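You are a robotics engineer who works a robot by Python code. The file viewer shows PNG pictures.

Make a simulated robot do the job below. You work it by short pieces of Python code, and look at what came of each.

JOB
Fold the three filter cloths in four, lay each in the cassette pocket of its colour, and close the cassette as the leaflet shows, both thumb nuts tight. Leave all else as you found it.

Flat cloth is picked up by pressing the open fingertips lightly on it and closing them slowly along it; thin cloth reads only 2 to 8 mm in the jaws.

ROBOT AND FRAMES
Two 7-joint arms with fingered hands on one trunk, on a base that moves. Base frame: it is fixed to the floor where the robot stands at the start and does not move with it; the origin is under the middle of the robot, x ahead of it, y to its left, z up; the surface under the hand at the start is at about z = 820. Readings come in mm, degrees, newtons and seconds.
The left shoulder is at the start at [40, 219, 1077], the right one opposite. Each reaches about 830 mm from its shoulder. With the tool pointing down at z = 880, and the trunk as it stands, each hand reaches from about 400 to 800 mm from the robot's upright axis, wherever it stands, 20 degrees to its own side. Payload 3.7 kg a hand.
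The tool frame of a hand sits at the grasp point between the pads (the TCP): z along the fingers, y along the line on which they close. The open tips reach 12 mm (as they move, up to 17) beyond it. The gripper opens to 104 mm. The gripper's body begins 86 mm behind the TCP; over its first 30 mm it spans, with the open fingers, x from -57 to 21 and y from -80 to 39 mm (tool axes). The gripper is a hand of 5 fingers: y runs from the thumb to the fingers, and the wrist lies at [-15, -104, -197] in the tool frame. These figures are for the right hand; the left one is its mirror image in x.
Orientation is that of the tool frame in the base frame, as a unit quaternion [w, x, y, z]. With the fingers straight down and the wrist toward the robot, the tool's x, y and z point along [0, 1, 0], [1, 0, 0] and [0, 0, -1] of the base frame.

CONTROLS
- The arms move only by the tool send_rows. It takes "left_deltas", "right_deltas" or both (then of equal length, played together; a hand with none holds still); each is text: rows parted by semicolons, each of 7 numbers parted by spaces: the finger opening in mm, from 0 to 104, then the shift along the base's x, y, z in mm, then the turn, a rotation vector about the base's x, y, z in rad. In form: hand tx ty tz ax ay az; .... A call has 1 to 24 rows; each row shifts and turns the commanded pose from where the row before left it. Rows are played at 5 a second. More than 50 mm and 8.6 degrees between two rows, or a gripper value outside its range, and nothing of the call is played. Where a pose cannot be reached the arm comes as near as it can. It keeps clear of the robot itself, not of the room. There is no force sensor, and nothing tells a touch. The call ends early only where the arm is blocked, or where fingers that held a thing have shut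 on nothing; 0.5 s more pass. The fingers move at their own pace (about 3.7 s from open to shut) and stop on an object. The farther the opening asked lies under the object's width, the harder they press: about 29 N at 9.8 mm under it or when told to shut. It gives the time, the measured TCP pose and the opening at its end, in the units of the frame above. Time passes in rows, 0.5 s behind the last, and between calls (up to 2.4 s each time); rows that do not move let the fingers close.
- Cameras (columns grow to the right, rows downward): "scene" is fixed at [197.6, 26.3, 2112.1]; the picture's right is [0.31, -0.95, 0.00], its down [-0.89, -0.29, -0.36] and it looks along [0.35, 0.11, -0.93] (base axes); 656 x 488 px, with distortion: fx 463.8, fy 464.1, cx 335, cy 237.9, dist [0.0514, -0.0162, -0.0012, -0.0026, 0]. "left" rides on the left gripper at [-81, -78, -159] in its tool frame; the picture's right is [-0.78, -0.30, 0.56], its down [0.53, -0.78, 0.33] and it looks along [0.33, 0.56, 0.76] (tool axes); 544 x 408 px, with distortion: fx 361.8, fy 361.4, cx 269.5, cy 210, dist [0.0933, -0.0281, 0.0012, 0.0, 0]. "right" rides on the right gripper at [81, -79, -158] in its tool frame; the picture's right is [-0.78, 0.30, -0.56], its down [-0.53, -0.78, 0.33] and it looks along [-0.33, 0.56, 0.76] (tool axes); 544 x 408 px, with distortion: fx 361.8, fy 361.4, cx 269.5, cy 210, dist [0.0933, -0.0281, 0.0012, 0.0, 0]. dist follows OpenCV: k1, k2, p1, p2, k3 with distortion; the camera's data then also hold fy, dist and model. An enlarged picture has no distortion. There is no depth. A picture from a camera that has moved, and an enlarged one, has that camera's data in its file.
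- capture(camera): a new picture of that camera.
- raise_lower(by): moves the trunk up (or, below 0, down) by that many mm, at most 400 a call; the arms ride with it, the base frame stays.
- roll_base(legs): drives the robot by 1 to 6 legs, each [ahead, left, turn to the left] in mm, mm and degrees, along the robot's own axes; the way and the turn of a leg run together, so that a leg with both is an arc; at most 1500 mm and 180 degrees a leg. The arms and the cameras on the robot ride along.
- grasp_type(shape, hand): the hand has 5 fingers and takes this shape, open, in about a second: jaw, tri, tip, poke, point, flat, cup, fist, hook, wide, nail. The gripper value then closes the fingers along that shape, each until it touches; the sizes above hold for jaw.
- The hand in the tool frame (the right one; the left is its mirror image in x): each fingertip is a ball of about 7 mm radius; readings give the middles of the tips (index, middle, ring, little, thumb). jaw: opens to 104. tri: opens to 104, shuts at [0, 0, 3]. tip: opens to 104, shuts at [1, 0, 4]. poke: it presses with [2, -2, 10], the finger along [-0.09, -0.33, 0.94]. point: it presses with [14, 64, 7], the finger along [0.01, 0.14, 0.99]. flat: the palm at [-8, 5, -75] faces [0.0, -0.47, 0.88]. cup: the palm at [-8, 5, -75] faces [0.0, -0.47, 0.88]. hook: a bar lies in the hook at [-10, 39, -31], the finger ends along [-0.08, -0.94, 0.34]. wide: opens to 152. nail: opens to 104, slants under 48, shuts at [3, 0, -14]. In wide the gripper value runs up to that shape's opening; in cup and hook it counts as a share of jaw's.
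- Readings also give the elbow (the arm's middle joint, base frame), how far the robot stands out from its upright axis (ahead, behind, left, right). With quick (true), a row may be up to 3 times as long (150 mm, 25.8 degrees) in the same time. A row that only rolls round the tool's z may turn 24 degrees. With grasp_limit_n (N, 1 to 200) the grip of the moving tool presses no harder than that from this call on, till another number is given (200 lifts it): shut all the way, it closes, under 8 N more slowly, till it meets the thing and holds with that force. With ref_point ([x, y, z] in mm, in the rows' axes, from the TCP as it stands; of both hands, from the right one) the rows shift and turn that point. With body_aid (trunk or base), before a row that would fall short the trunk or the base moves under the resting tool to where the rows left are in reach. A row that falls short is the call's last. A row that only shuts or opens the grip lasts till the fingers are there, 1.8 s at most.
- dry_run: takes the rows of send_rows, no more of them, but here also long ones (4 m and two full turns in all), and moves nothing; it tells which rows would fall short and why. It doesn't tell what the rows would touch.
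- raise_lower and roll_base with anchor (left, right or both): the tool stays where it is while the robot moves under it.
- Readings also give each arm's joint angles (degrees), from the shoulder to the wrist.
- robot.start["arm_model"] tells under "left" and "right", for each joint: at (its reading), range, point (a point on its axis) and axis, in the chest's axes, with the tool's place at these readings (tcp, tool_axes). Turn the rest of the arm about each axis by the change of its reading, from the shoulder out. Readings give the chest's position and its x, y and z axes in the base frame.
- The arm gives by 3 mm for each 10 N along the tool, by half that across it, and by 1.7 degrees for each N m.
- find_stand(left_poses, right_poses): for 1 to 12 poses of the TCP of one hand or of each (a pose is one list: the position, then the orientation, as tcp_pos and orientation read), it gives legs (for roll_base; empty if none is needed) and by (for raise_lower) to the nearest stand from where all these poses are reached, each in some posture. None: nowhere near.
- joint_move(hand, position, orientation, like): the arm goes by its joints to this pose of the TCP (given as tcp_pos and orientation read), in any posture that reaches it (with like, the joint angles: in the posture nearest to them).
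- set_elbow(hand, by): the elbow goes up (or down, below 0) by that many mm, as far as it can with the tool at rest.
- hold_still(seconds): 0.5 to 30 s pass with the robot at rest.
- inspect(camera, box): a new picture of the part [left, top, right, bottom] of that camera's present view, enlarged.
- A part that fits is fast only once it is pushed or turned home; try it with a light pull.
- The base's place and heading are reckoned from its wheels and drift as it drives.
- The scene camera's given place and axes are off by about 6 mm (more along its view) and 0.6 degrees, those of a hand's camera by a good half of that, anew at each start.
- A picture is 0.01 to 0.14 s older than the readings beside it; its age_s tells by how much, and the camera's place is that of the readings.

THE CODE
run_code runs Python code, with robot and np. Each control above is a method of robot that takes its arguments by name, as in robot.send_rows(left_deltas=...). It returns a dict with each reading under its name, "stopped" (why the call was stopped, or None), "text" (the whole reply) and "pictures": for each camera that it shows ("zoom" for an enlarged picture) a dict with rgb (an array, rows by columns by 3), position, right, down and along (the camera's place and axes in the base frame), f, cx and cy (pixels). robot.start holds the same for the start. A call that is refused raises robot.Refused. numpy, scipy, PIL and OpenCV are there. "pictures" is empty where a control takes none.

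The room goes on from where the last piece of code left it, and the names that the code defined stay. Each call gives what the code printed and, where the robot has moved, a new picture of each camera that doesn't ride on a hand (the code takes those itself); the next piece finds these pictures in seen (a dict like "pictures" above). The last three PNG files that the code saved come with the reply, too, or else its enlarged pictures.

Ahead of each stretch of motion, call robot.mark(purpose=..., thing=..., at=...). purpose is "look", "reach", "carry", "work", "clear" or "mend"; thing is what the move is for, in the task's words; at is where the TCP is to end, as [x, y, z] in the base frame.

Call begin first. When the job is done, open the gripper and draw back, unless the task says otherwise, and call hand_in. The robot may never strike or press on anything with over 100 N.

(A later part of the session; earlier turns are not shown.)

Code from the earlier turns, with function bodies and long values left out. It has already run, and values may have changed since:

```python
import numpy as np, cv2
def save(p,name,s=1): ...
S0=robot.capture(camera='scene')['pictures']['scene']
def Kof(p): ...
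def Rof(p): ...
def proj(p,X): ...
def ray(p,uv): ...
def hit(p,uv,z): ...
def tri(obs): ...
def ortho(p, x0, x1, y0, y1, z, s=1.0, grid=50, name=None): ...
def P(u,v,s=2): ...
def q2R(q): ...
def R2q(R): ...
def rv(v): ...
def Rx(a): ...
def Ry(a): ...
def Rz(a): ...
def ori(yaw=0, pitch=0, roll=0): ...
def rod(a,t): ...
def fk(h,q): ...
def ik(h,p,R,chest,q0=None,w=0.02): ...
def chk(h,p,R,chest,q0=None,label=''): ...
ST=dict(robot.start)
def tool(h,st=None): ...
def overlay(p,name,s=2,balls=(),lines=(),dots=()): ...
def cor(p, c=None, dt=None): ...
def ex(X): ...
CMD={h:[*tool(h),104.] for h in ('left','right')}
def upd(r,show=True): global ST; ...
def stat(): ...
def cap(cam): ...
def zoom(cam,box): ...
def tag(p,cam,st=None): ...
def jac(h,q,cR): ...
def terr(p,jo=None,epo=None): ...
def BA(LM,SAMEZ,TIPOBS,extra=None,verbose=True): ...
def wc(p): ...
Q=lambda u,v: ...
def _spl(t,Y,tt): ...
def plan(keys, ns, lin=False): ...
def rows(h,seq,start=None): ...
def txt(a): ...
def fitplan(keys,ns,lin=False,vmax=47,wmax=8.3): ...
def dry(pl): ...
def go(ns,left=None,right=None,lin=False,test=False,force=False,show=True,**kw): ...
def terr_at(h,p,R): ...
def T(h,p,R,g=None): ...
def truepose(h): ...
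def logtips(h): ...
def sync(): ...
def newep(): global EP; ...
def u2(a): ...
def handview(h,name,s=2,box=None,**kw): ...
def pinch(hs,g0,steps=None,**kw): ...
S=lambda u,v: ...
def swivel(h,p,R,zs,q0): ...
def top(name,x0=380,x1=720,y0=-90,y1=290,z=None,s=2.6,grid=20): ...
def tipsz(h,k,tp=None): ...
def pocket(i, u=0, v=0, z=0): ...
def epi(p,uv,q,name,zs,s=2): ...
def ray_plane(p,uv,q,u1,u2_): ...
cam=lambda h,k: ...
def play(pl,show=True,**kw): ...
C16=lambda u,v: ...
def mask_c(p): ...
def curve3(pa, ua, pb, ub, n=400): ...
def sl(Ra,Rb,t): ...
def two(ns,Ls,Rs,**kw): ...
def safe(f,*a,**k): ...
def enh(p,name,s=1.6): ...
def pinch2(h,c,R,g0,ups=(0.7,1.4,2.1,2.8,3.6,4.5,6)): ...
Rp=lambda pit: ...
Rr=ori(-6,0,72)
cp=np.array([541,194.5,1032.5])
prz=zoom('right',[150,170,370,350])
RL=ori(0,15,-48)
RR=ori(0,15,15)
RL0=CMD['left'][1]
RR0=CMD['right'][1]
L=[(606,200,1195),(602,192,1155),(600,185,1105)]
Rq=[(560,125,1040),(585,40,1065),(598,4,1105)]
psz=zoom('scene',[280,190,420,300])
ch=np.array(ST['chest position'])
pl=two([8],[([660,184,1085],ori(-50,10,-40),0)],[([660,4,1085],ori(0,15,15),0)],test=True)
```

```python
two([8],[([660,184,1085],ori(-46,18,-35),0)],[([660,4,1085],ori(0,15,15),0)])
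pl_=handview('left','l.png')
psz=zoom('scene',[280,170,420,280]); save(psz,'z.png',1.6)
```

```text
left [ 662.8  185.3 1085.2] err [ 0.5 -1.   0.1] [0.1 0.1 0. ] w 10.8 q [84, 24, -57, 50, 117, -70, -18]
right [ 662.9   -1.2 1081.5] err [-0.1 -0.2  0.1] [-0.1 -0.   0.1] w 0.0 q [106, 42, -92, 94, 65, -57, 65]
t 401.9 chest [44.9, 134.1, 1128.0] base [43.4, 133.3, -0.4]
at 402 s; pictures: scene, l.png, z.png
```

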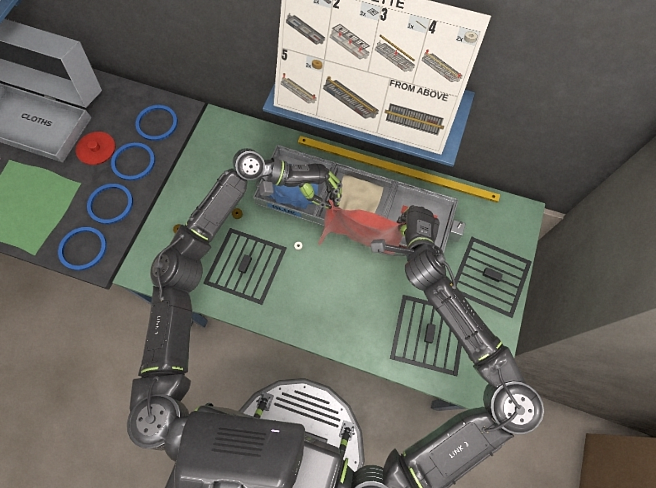

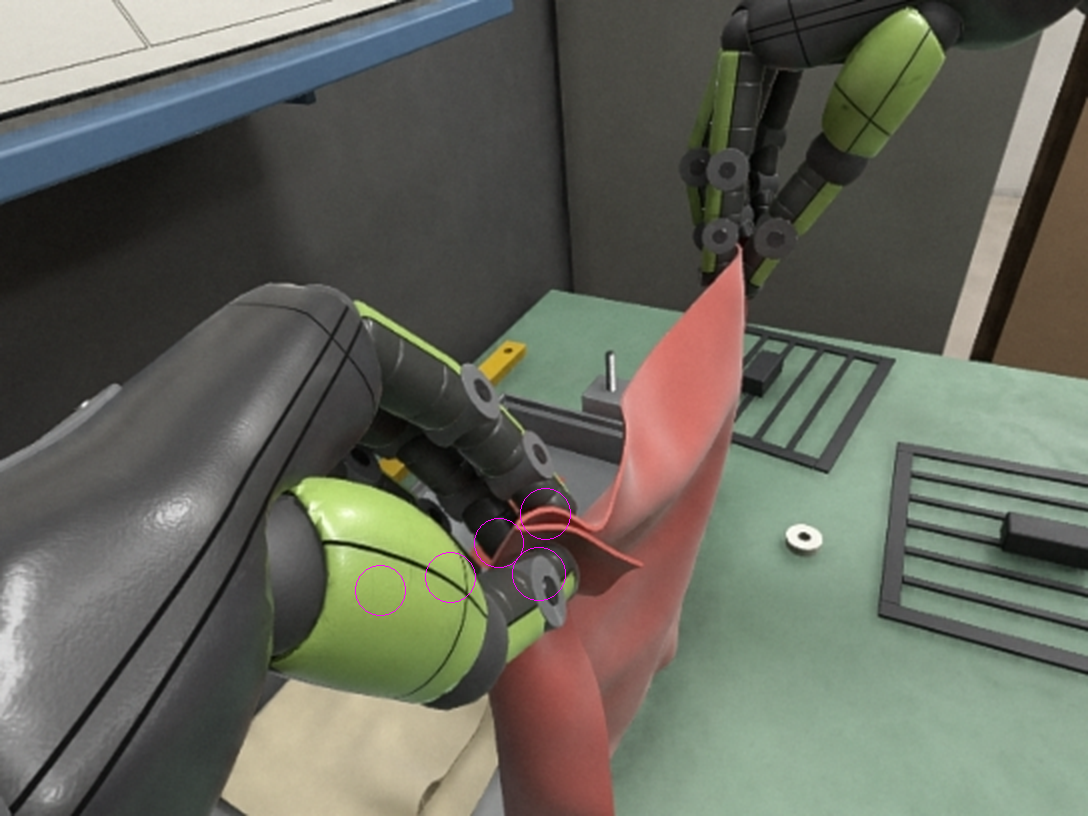

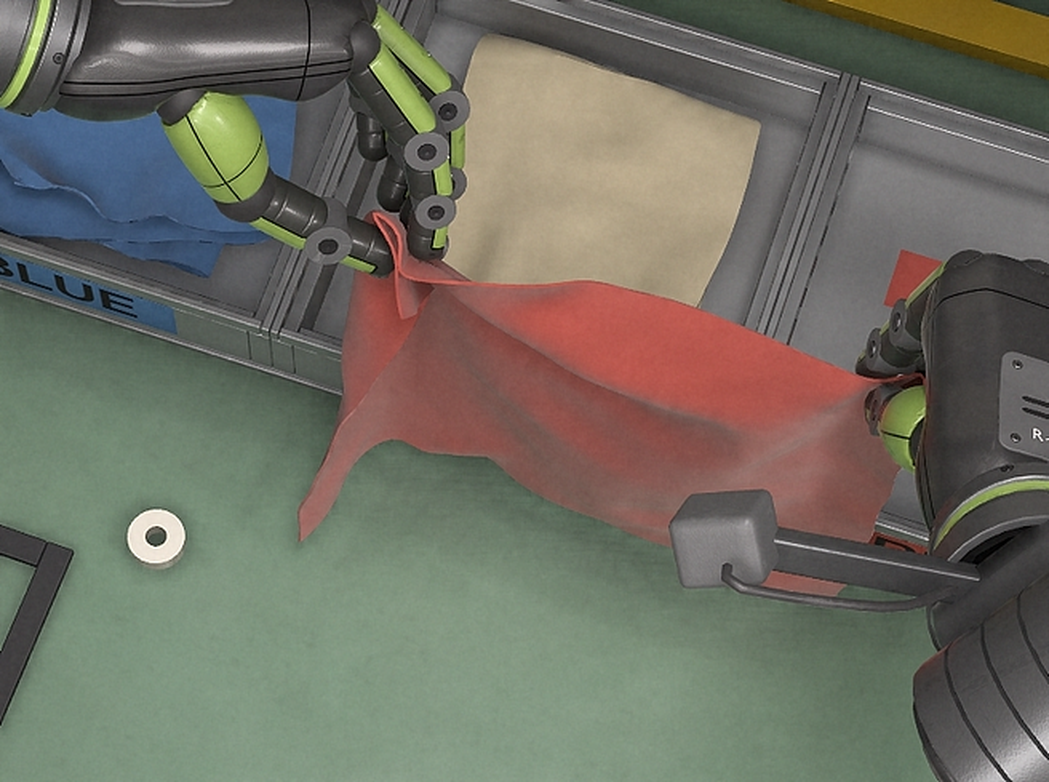

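```python
robot.mark(purpose='work',thing='red filter cloth: lay it flat',at=[430,92,880])
path=[(670,16,1072),(655,-4,1030),(618,-12,985),(535,-8,920),(428,-2,880)]
Ls=[([x,184+dy,z],ori(-46,18,-35+2*i),0) for i,(x,dy,z) in enumerate(path)]
Rs=[([x,4+dy,z],ori(0,15+2*i,15),0) for i,(x,dy,z) in enumerate(path)]
two([3,3,3,4,6],Ls,Rs)
pt=top('t.png',380,720,-70,300,s=2.6)
pr=handview('right','r.png'); pl_=handview('left','l.png')
print(truepose('left')[0],truepose('right')[0])
```

```text
NOT MOVED 19 rows: right hand would fall short: row 18, 19 (row 18: joint 4 at its end (1 is at the shoulder); short by 9.0 mm and 0.0 degrees; the last pose is in reach with the trunk moved by 50.0 mm; with body_aid the robot looks for a place from which the rows are in reach)
Traceback (most recent call last):
  File "code161", line 5, in <module>
    two([3,3,3,4,6],Ls,Rs)
    ~~~^^^^^^^^^^^^^^^^^^^
  File "code118", line 3, in two
    return go(ns,left=[T('left',p,R,g) for p,R,g in Ls],right=[T('right',p,R,g) for p,R,g in Rs],**kw)
  File "code15", line 58, in go
    if not test: raise Exception('would fall short')
                 ^^^^^^^^^^^^^^^^^^^^^^^^^^^^^^^^^^^
Exception: would fall short
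at 403 s; pictures: scene
```

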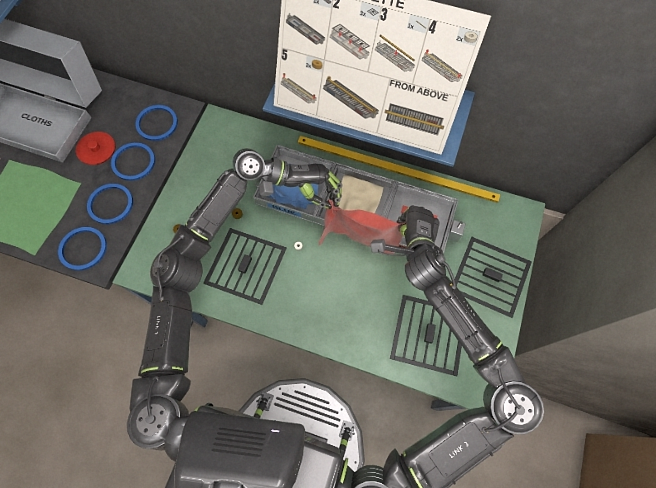

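```python
Rs=[([x,4+dy,z],ori(0,15,15),0) for i,(x,dy,z) in enumerate(path)]
two([3,3,3,4,6],Ls,Rs)
pt=top('t.png',380,720,-70,300,s=2.6)
pr=handview('right','r.png'); pl_=handview('left','l.png')
print(truepose('left')[0],truepose('right')[0])
```

```text
NOT MOVED 19 rows: right hand would fall short: row 19 (row 19: joint 4 at its end (1 is at the shoulder); short by 7.0 mm and 0.0 degrees; the last pose is in reach with the trunk moved by 50.0 mm; with body_aid the robot looks for a place from which the rows are in reach)
Traceback (most recent call last):
  File "code162", line 2, in <module>
    two([3,3,3,4,6],Ls,Rs)
    ~~~^^^^^^^^^^^^^^^^^^^
  File "code118", line 3, in two
    return go(ns,left=[T('left',p,R,g) for p,R,g in Ls],right=[T('right',p,R,g) for p,R,g in Rs],**kw)
  File "code15", line 58, in go
    if not test: raise Exception('would fall short')
                 ^^^^^^^^^^^^^^^^^^^^^^^^^^^^^^^^^^^
Exception: would fall short
at 404 s; pictures: scene
```

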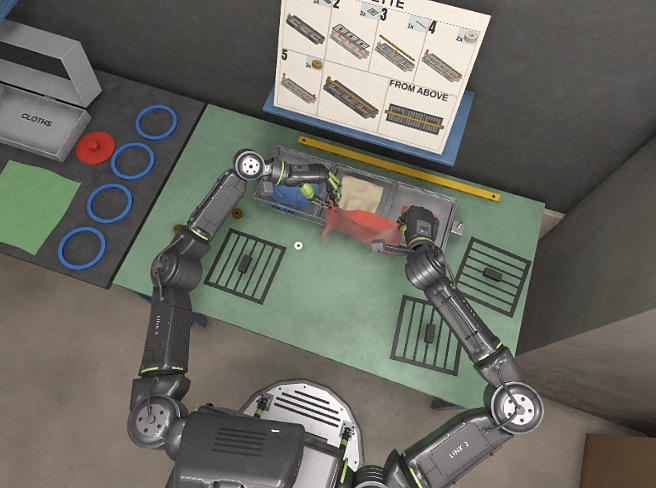

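```python
path=[(670,16,1072),(655,-4,1030),(618,-12,985),(535,-8,920),(430,-2,874)]
Ls=[([x,184+dy,z],ori(-46,18,-35+2*i),0) for i,(x,dy,z) in enumerate(path)]
Rs=[([x,4+dy,z],ori(3*i,15-1.5*i,15+i),0) for i,(x,dy,z) in enumerate(path)]
two([3,3,3,4,6],Ls,Rs)
pt=top('t.png',380,720,-70,300,s=2.6)
pr=handview('right','r.png'); pl_=handview('left','l.png')
print(truepose('left')[0],truepose('right')[0])
```

```text
left [432.3 182.8 873.9] err [-0.4 -0.8  0.2] [-0.2  0.1 -0.1] w 10.8 q [50, 56, -68, 120, 85, -31, 8]
right [431.8  -1.5 871.4] err [0.3 0.3 0.8] [-0.1 -0.1 -0.2] w 0.0 q [76, 68, -98, 138, 28, -48, 86]
t 408.2 chest [42.3, 134.2, 1128.5] base [43.4, 133.3, -0.4]
[429.54390548 181.18809351 874.06987062] [430.1806911    2.43355187 874.61051776]
at 410 s; pictures: scene, t.png, r.png, l.png
```

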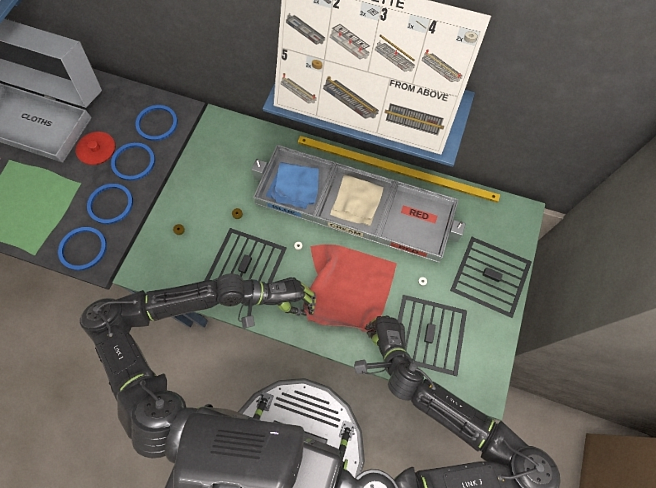

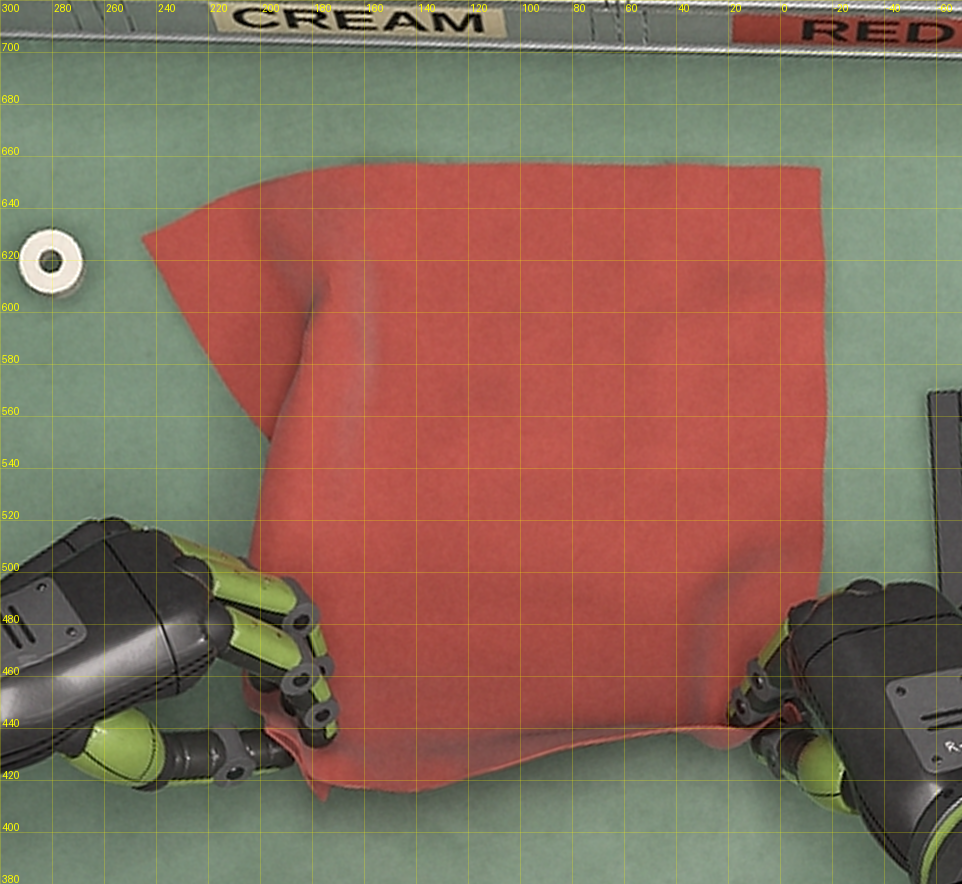

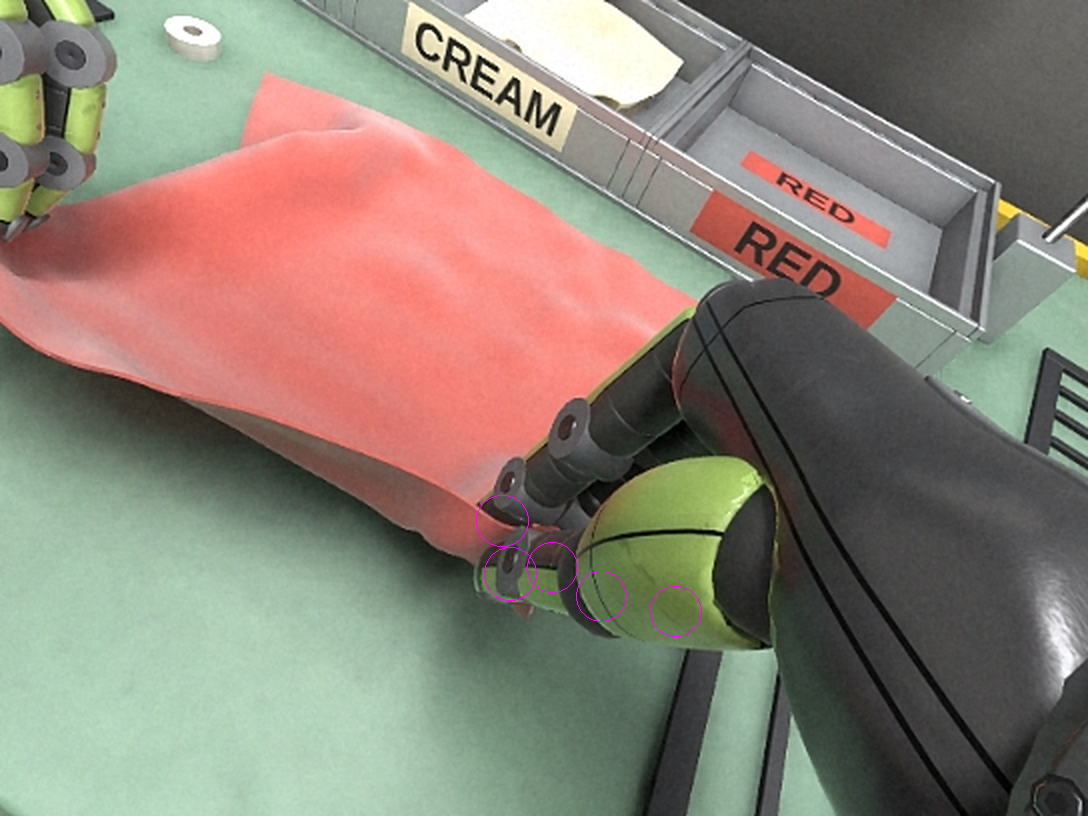

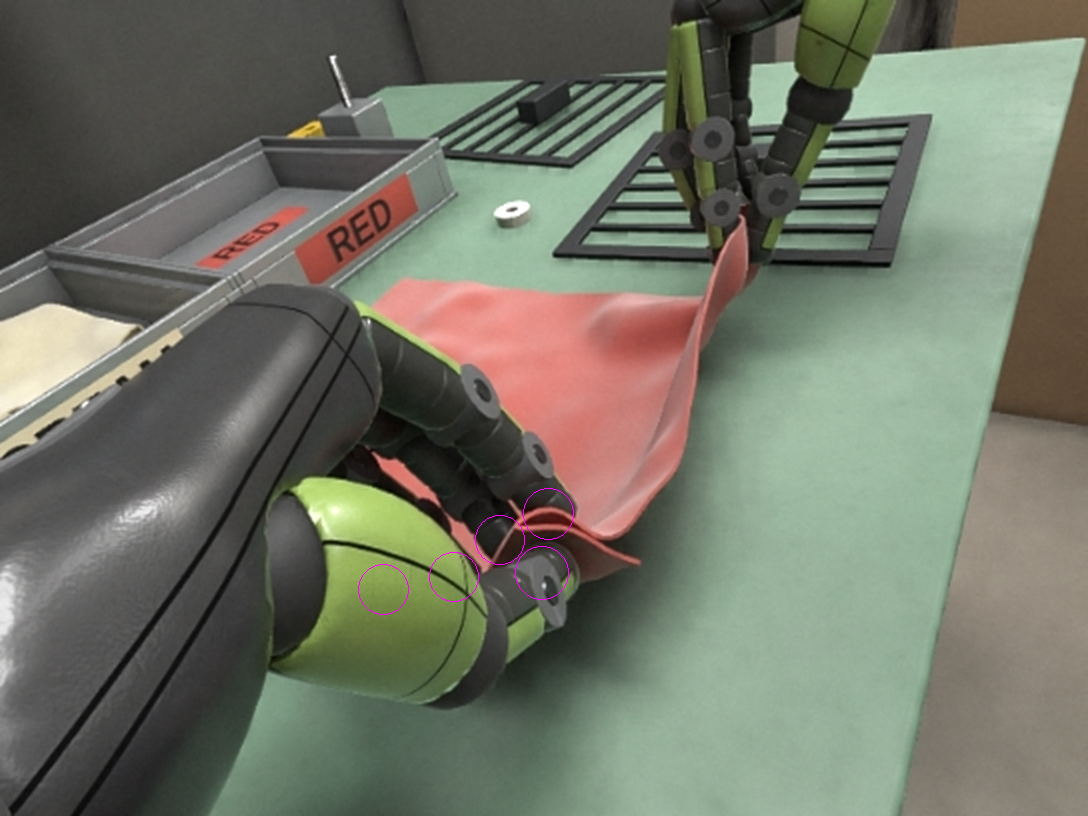

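```python
robot.mark(purpose='mend',thing='red filter cloth: lay it flat the other way',at=[648,92,852])
path=[(445,0,950),(440,0,1035),(425,0,1080),(445,0,1048),(520,0,960),(595,0,895),(650,0,856)]
Ls=[([x,184+dy,z],ori(-46,p_,-30),0) for (x,dy,z),p_ in zip(path,(14,10,6,4,2,0,-2))]
Rs=[([x,4+dy,z],ori(y_,p_,18),0) for (x,dy,z),p_,y_ in zip(path,(4,0,-4,-8,-14,-20,-24),(14,16,16,14,8,3,0))]
pl=two([3,3,3,3,4,4,4],Ls,Rs,test=True)
print([round(float(np.linalg.norm(a[0]-b[0]))) for a,b in zip(pl['left'],pl['right'])])
```

```text
test 24 rows: every row is in reach
[185, 185, 185, 185, 185, 185, 185, 184, 184, 184, 185, 185, 185, 185, 186, 186, 187, 187, 187, 188, 188, 188, 189, 189]
at 411 s; pictures: scene
```

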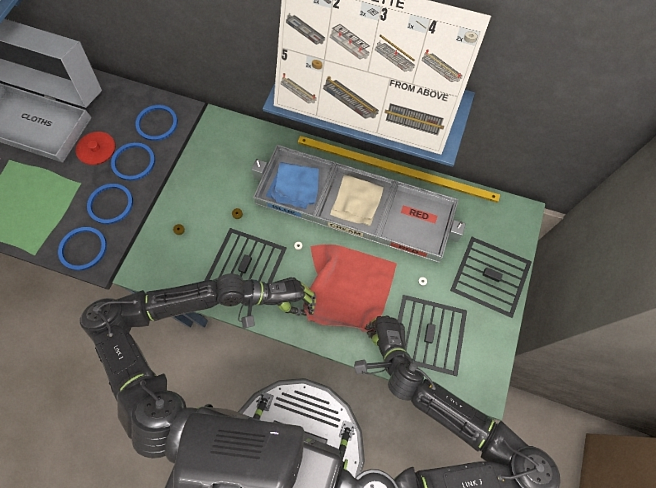

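```python
path=[(445,0,950),(438,0,1040),(418,0,1092),(440,0,1052),(520,0,960),(595,0,895),(650,0,856)]
Ls=[([x,184+dy,z],ori(-46,p_,-30),0) for (x,dy,z),p_ in zip(path,(14,10,6,4,2,0,-2))]
Rs=[([x,4+dy,z],ori(y_,p_,18),0) for (x,dy,z),p_,y_ in zip(path,(4,0,-4,-8,-14,-20,-24),(14,16,16,14,8,3,0))]
two([3,3,4,4,4,3,3],Ls,Rs)
pt=top('t.png',380,720,-70,300,s=2.6)
pl_=handview('left','l.png')
```

```text
left [650.1 185.1 859.1] err [-2.1 -1.4  3.3] [ 0.  -0.9  0.2] w 10.5 q [72, 17, -66, 42, 104, -67, -22]
right [652.   -2.8 853. ] err [ 0.1 -0.5  0. ] [-0. -0. -0.] w 0.0 q [85, 26, -94, 57, 95, -63, 39]
t 418.7 chest [41.1, 134.4, 1129.3] base [43.3, 133.3, -0.4]
at 419 s; pictures: scene, t.png, l.png
```

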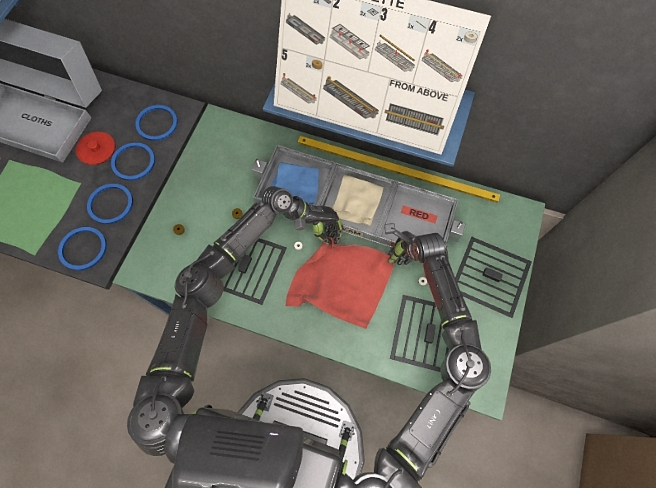

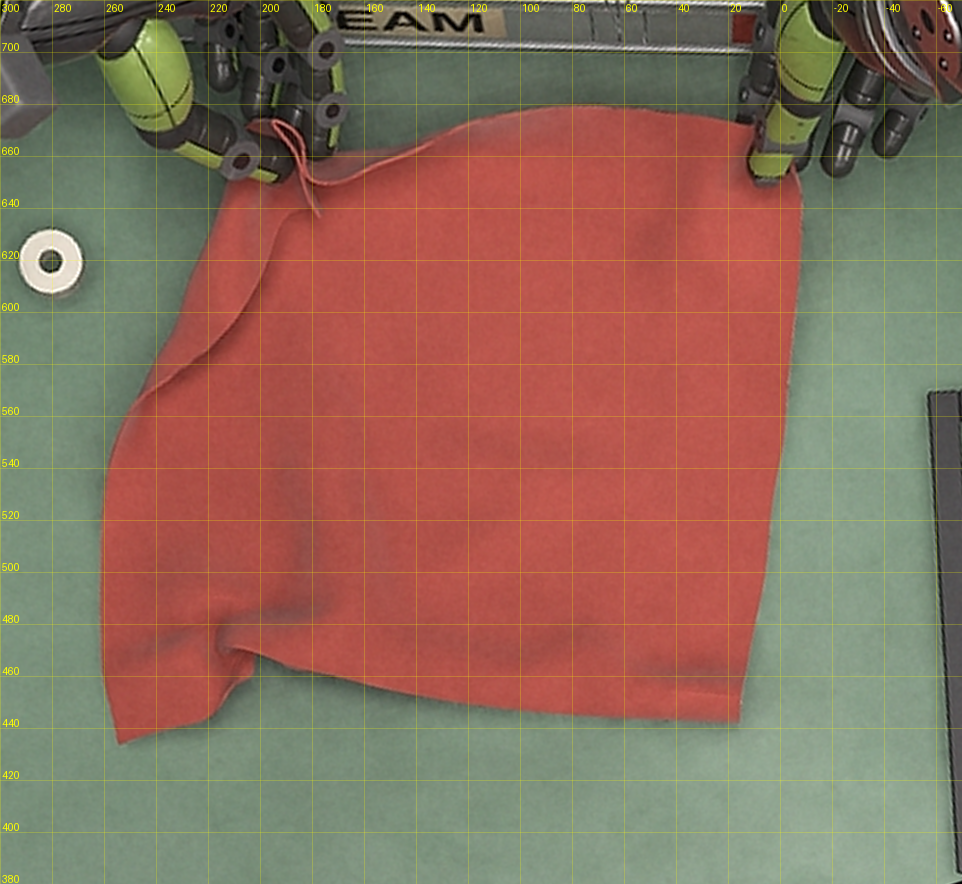

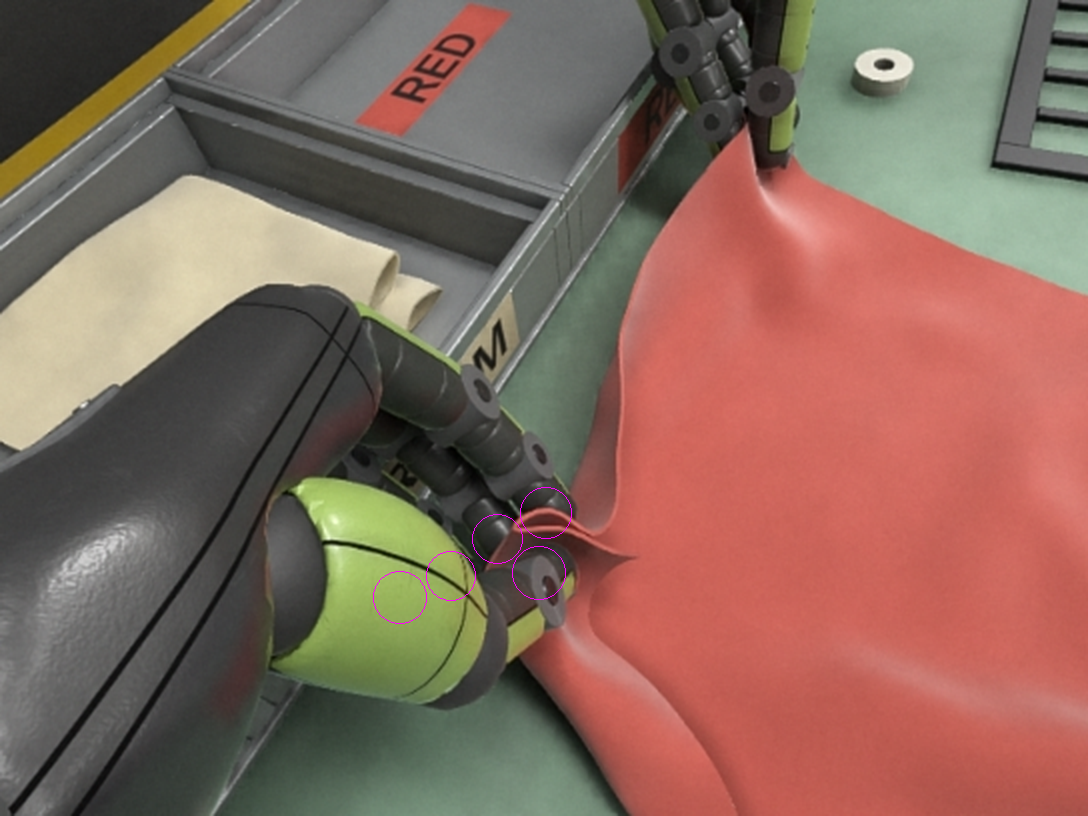

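```python
path=[(632,0,890),(575,0,990),(480,0,1078),(395,0,1092)]
Ls=[([x,184+dy,z],ori(-46,p_,-26),0) for (x,dy,z),p_ in zip(path,(0,2,4,4))]
Rs=[([x,4+dy,z],ori(y_,p_,18),0) for (x,dy,z),p_,y_ in zip(path,(-20,-14,-8,-8),(2,8,14,18))]
two([2,4,4,5],Ls,Rs)
pr=handview('right','r.png')
psz=zoom('scene',[270,250,410,360]); save(psz,'z.png',1.6)
```

```text
left [ 396.8  185.  1093.3] err [-0.9 -0.   0.8] [ 0.1 -0.1 -0.1] w 4.0 q [88, 51, -60, 123, 104, -67, 37]
right [ 398.5    1.6 1090.5] err [0.1 0.4 0.4] [0.1 0.  0.3] w 0.0 q [114, 60, -82, 127, 103, -75, 60]
t 422.8 chest [42.6, 134.2, 1128.6] base [43.4, 133.3, -0.4]
at 423 s; pictures: scene, r.png, z.png
```

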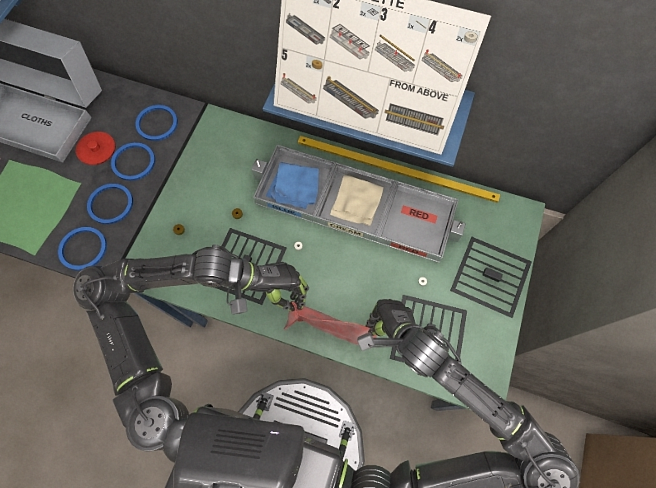

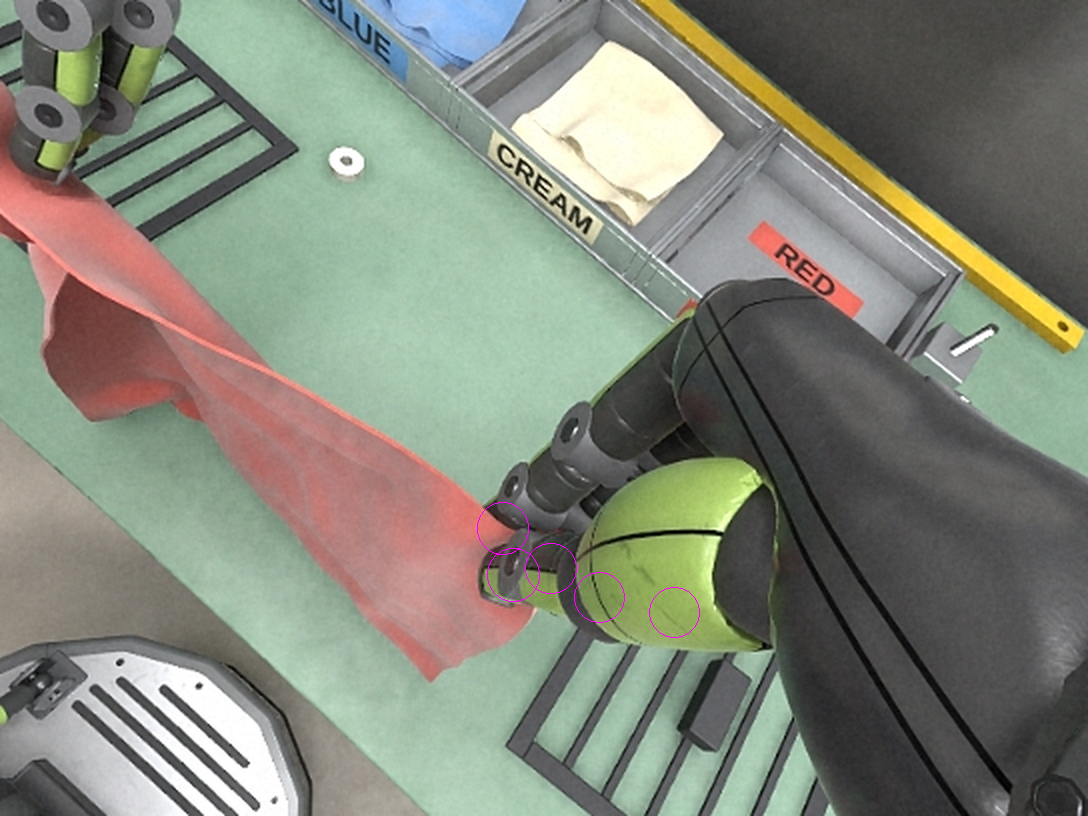

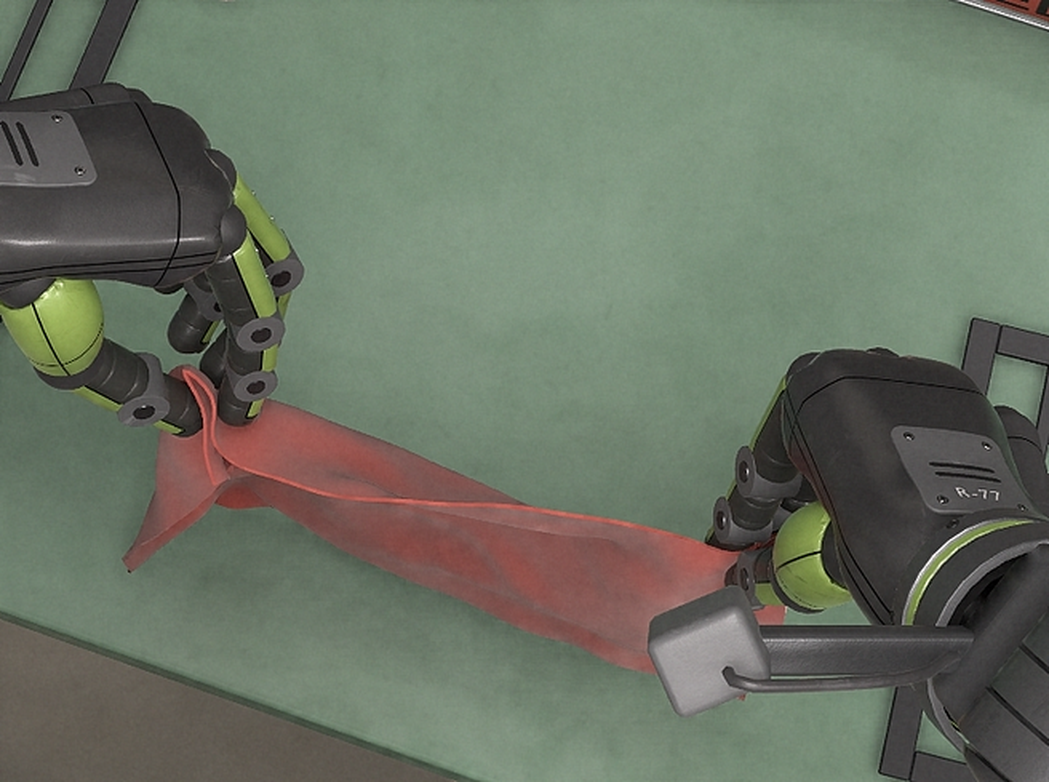

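```python
robot.mark(purpose='work',thing='red filter cloth: lay it flat',at=[646,92,857])
path=[(358,0,1078),(385,0,1057),(430,0,1034),(490,0,985),(560,0,920),(610,0,880),(646,0,858)]
Ls=[([x,184+dy,z],ori(y_,p_,r_),0) for (x,dy,z),p_,y_,r_ in zip(path,(2,2,2,0,0,0,0),(-46,-46,-46,-44,-42,-40,-38),(-26,-26,-26,-24,-20,-16,-12))]
Rs=[([x,4+dy,z],ori(y_,p_,18),0) for (x,dy,z),p_,y_ in zip(path,(-10,-10,-10,-12,-16,-20,-22),(20,20,18,14,8,4,0))]
two([4,4,3,3,3,3,3],Ls,Rs)
pt=top('t.png',380,720,-70,300,s=2.6)
pl_=handview('left','l.png')
```

```text
left [648.  186.3 858.3] err [-0.6 -0.2  0.2] [-0.   0.1 -0.3] w 3.4 q [73, 26, -76, 70, 83, -53, 5]
right [647.6  -1.  854.3] err [ 0.1  0.7 -0.1] [0.1 0.1 0.3] w 0.0 q [86, 29, -96, 63, 94, -60, 42]
t 429.1 chest [45.2, 134.4, 1130.1] base [43.4, 133.3, -0.4]
at 429 s; pictures: scene, t.png, l.png
```

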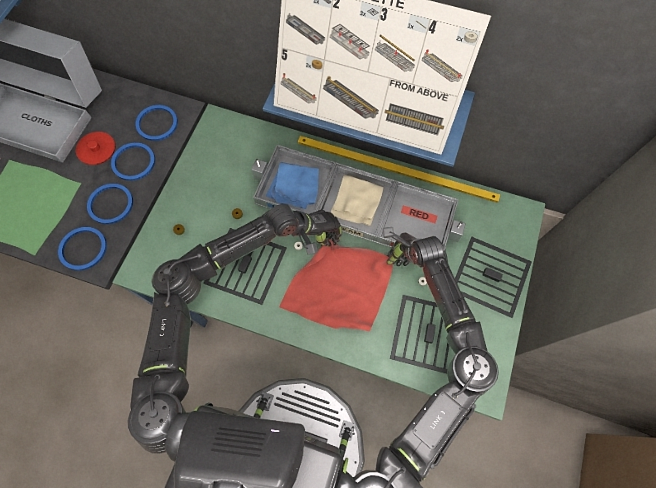

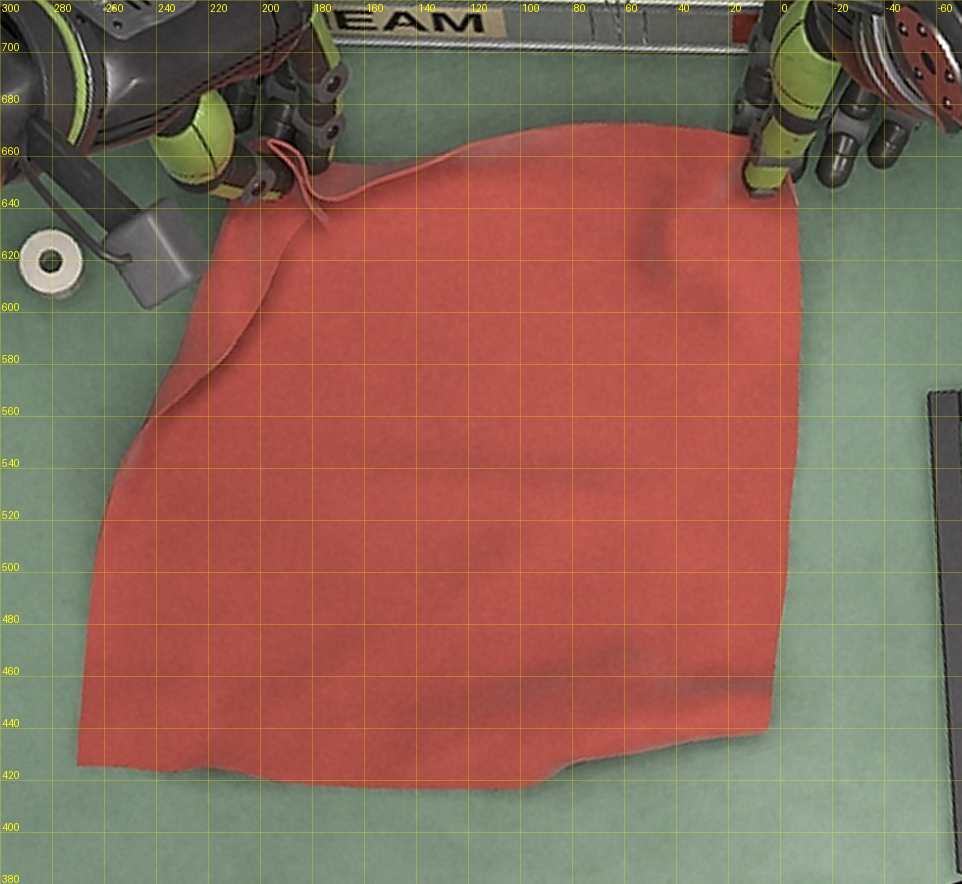

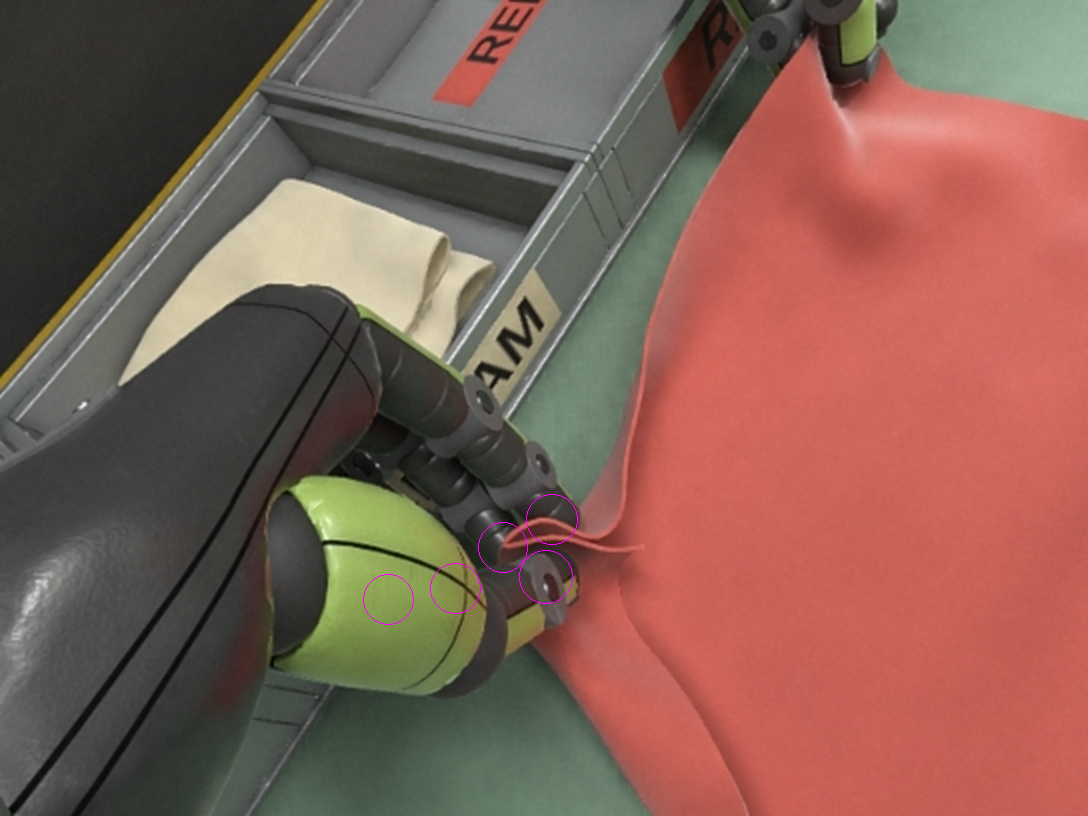

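```python
robot.mark(purpose='clear',thing='red filter cloth',at=[470,130,920])
lp,lR=CMD['left'][0].copy(),CMD['left'][1]; rp,rR=CMD['right'][0].copy(),CMD['right'][1]
pl={'left':[(lp+np.array(q,float),lR,g) for q,g in (((0,0,-3),8.),((0,0,-5),14.),((0,0,-5),20.),((0,2,-3),26.),((-1,6,3),32.),((-3,12,14),36.),((-8,20,30),38.))],
    'right':[(rp+np.array(q,float),rR,g) for q,g in (((0,0,-4),6.),((0,0,-7),12.),((0,-2,-8),18.),((0,-10,-8),22.),((0,-22,-6),24.),((0,-34,-2),26.),((-3,-44,10),28.))]}
safe(play,pl,show=False)
robot.mark(purpose='reach',thing='near corners of the red filter cloth',at=[450,135,830])
safe(go,[3,8],left=[(CMD['left'][0]+[-30,15,30],ori(-40,0,-8),36),(np.array([470,255,915.]),ori(-45,1,0),36)],right=[(CMD['right'][0]+[-25,-10,45],ori(10,-12,12),32),(np.array([470,0,915.]),ori(45,1,0),36)])
pt=top('t.png',380,720,-70,300,s=2.6)
pr=handview('right','r.png'); pl_=handview('left','l.png')
```

```text
left [469.7 254.7 915.7] err [-0.3 -0.3  0.7] [0.1 0.2 0.2] w 36.9 q [77, 56, -78, 124, 69, -60, 26]
right [4.702e+02 7.000e-01 9.148e+02] err [ 0.2  0.7 -0.2] [-0.1 -0.  -0. ] w 36.0 q [93, 58, -98, 124, 72, -50, 27]
t 434.3 chest [43.0, 134.6, 1128.3] base [43.4, 133.3, -0.4]
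at 434 s; pictures: scene, t.png, r.png, l.png
```

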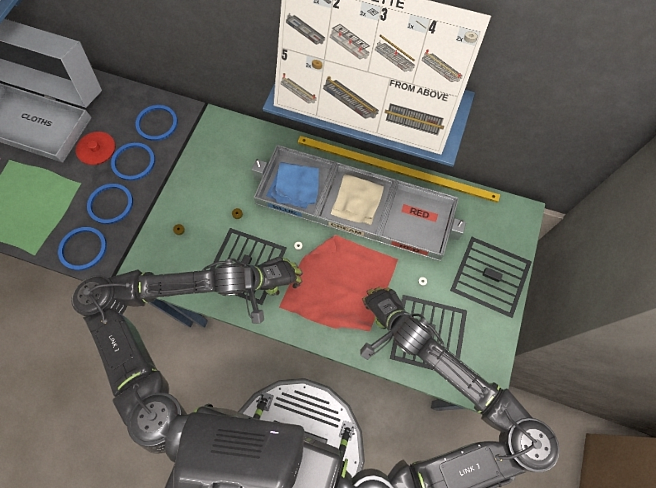

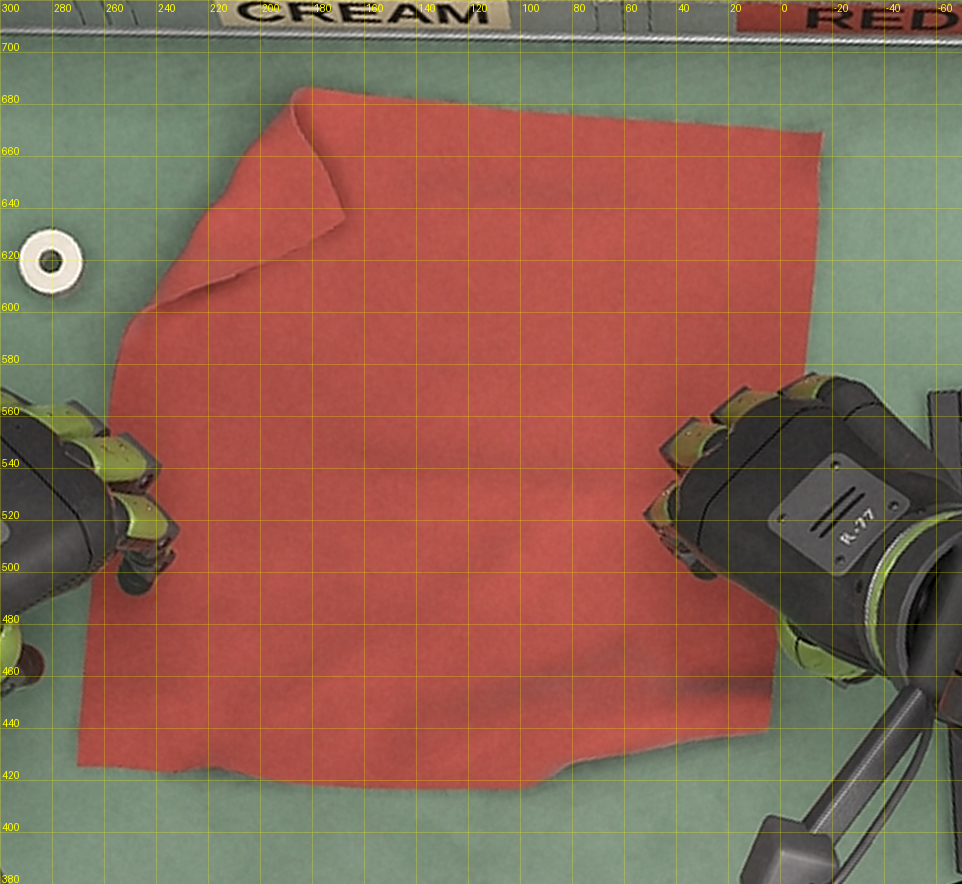

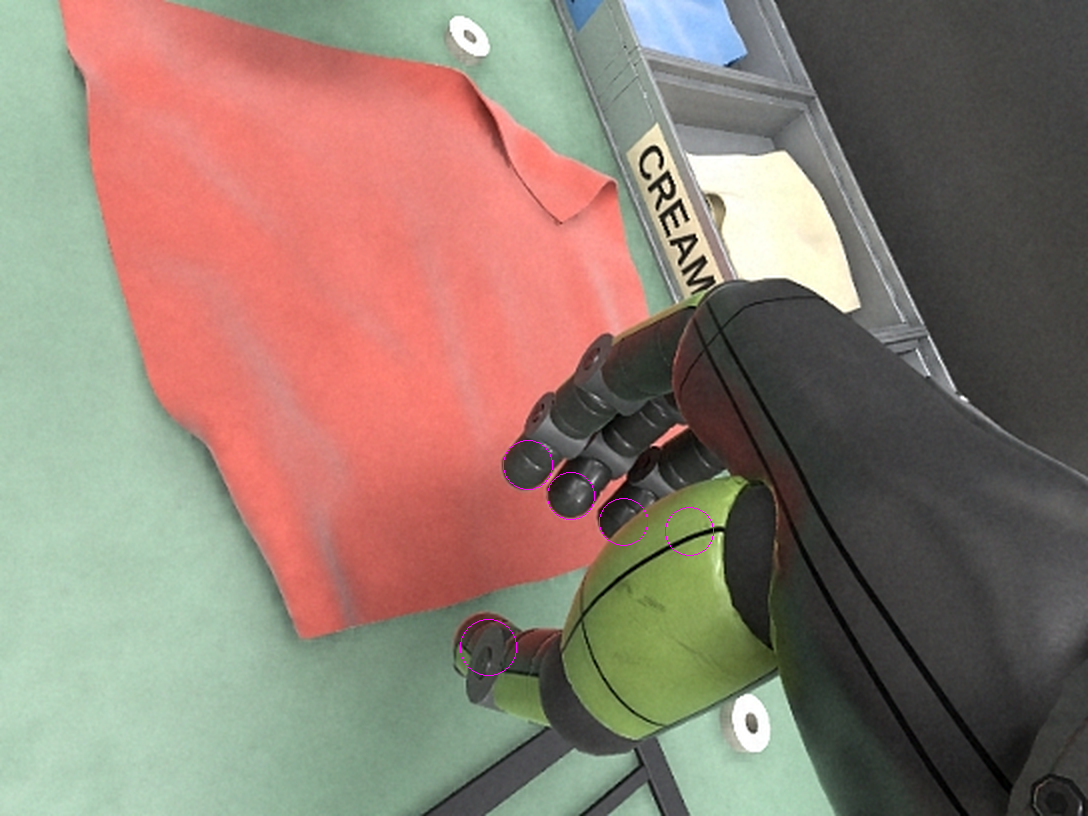

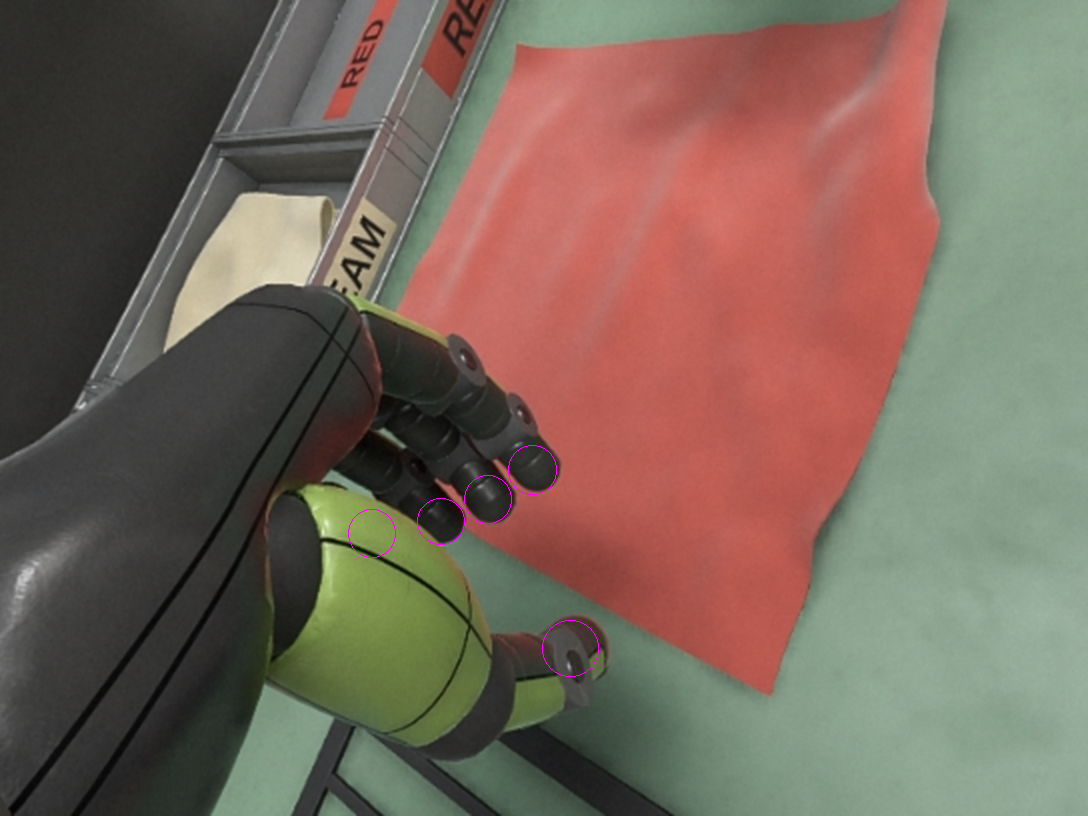

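```python
prz=zoom('right',[215,20,325,125]); save(prz,'rz.png',1.6)
uv=proj(wc(S0),np.array([640,210,825.])); psz=zoom('scene',[uv[0]-27,uv[1]-21,uv[0]+27,uv[1]+19]); save(psz,'z.png',1.6)
```

```text
at 434 s; pictures: rz.png, z.png
```

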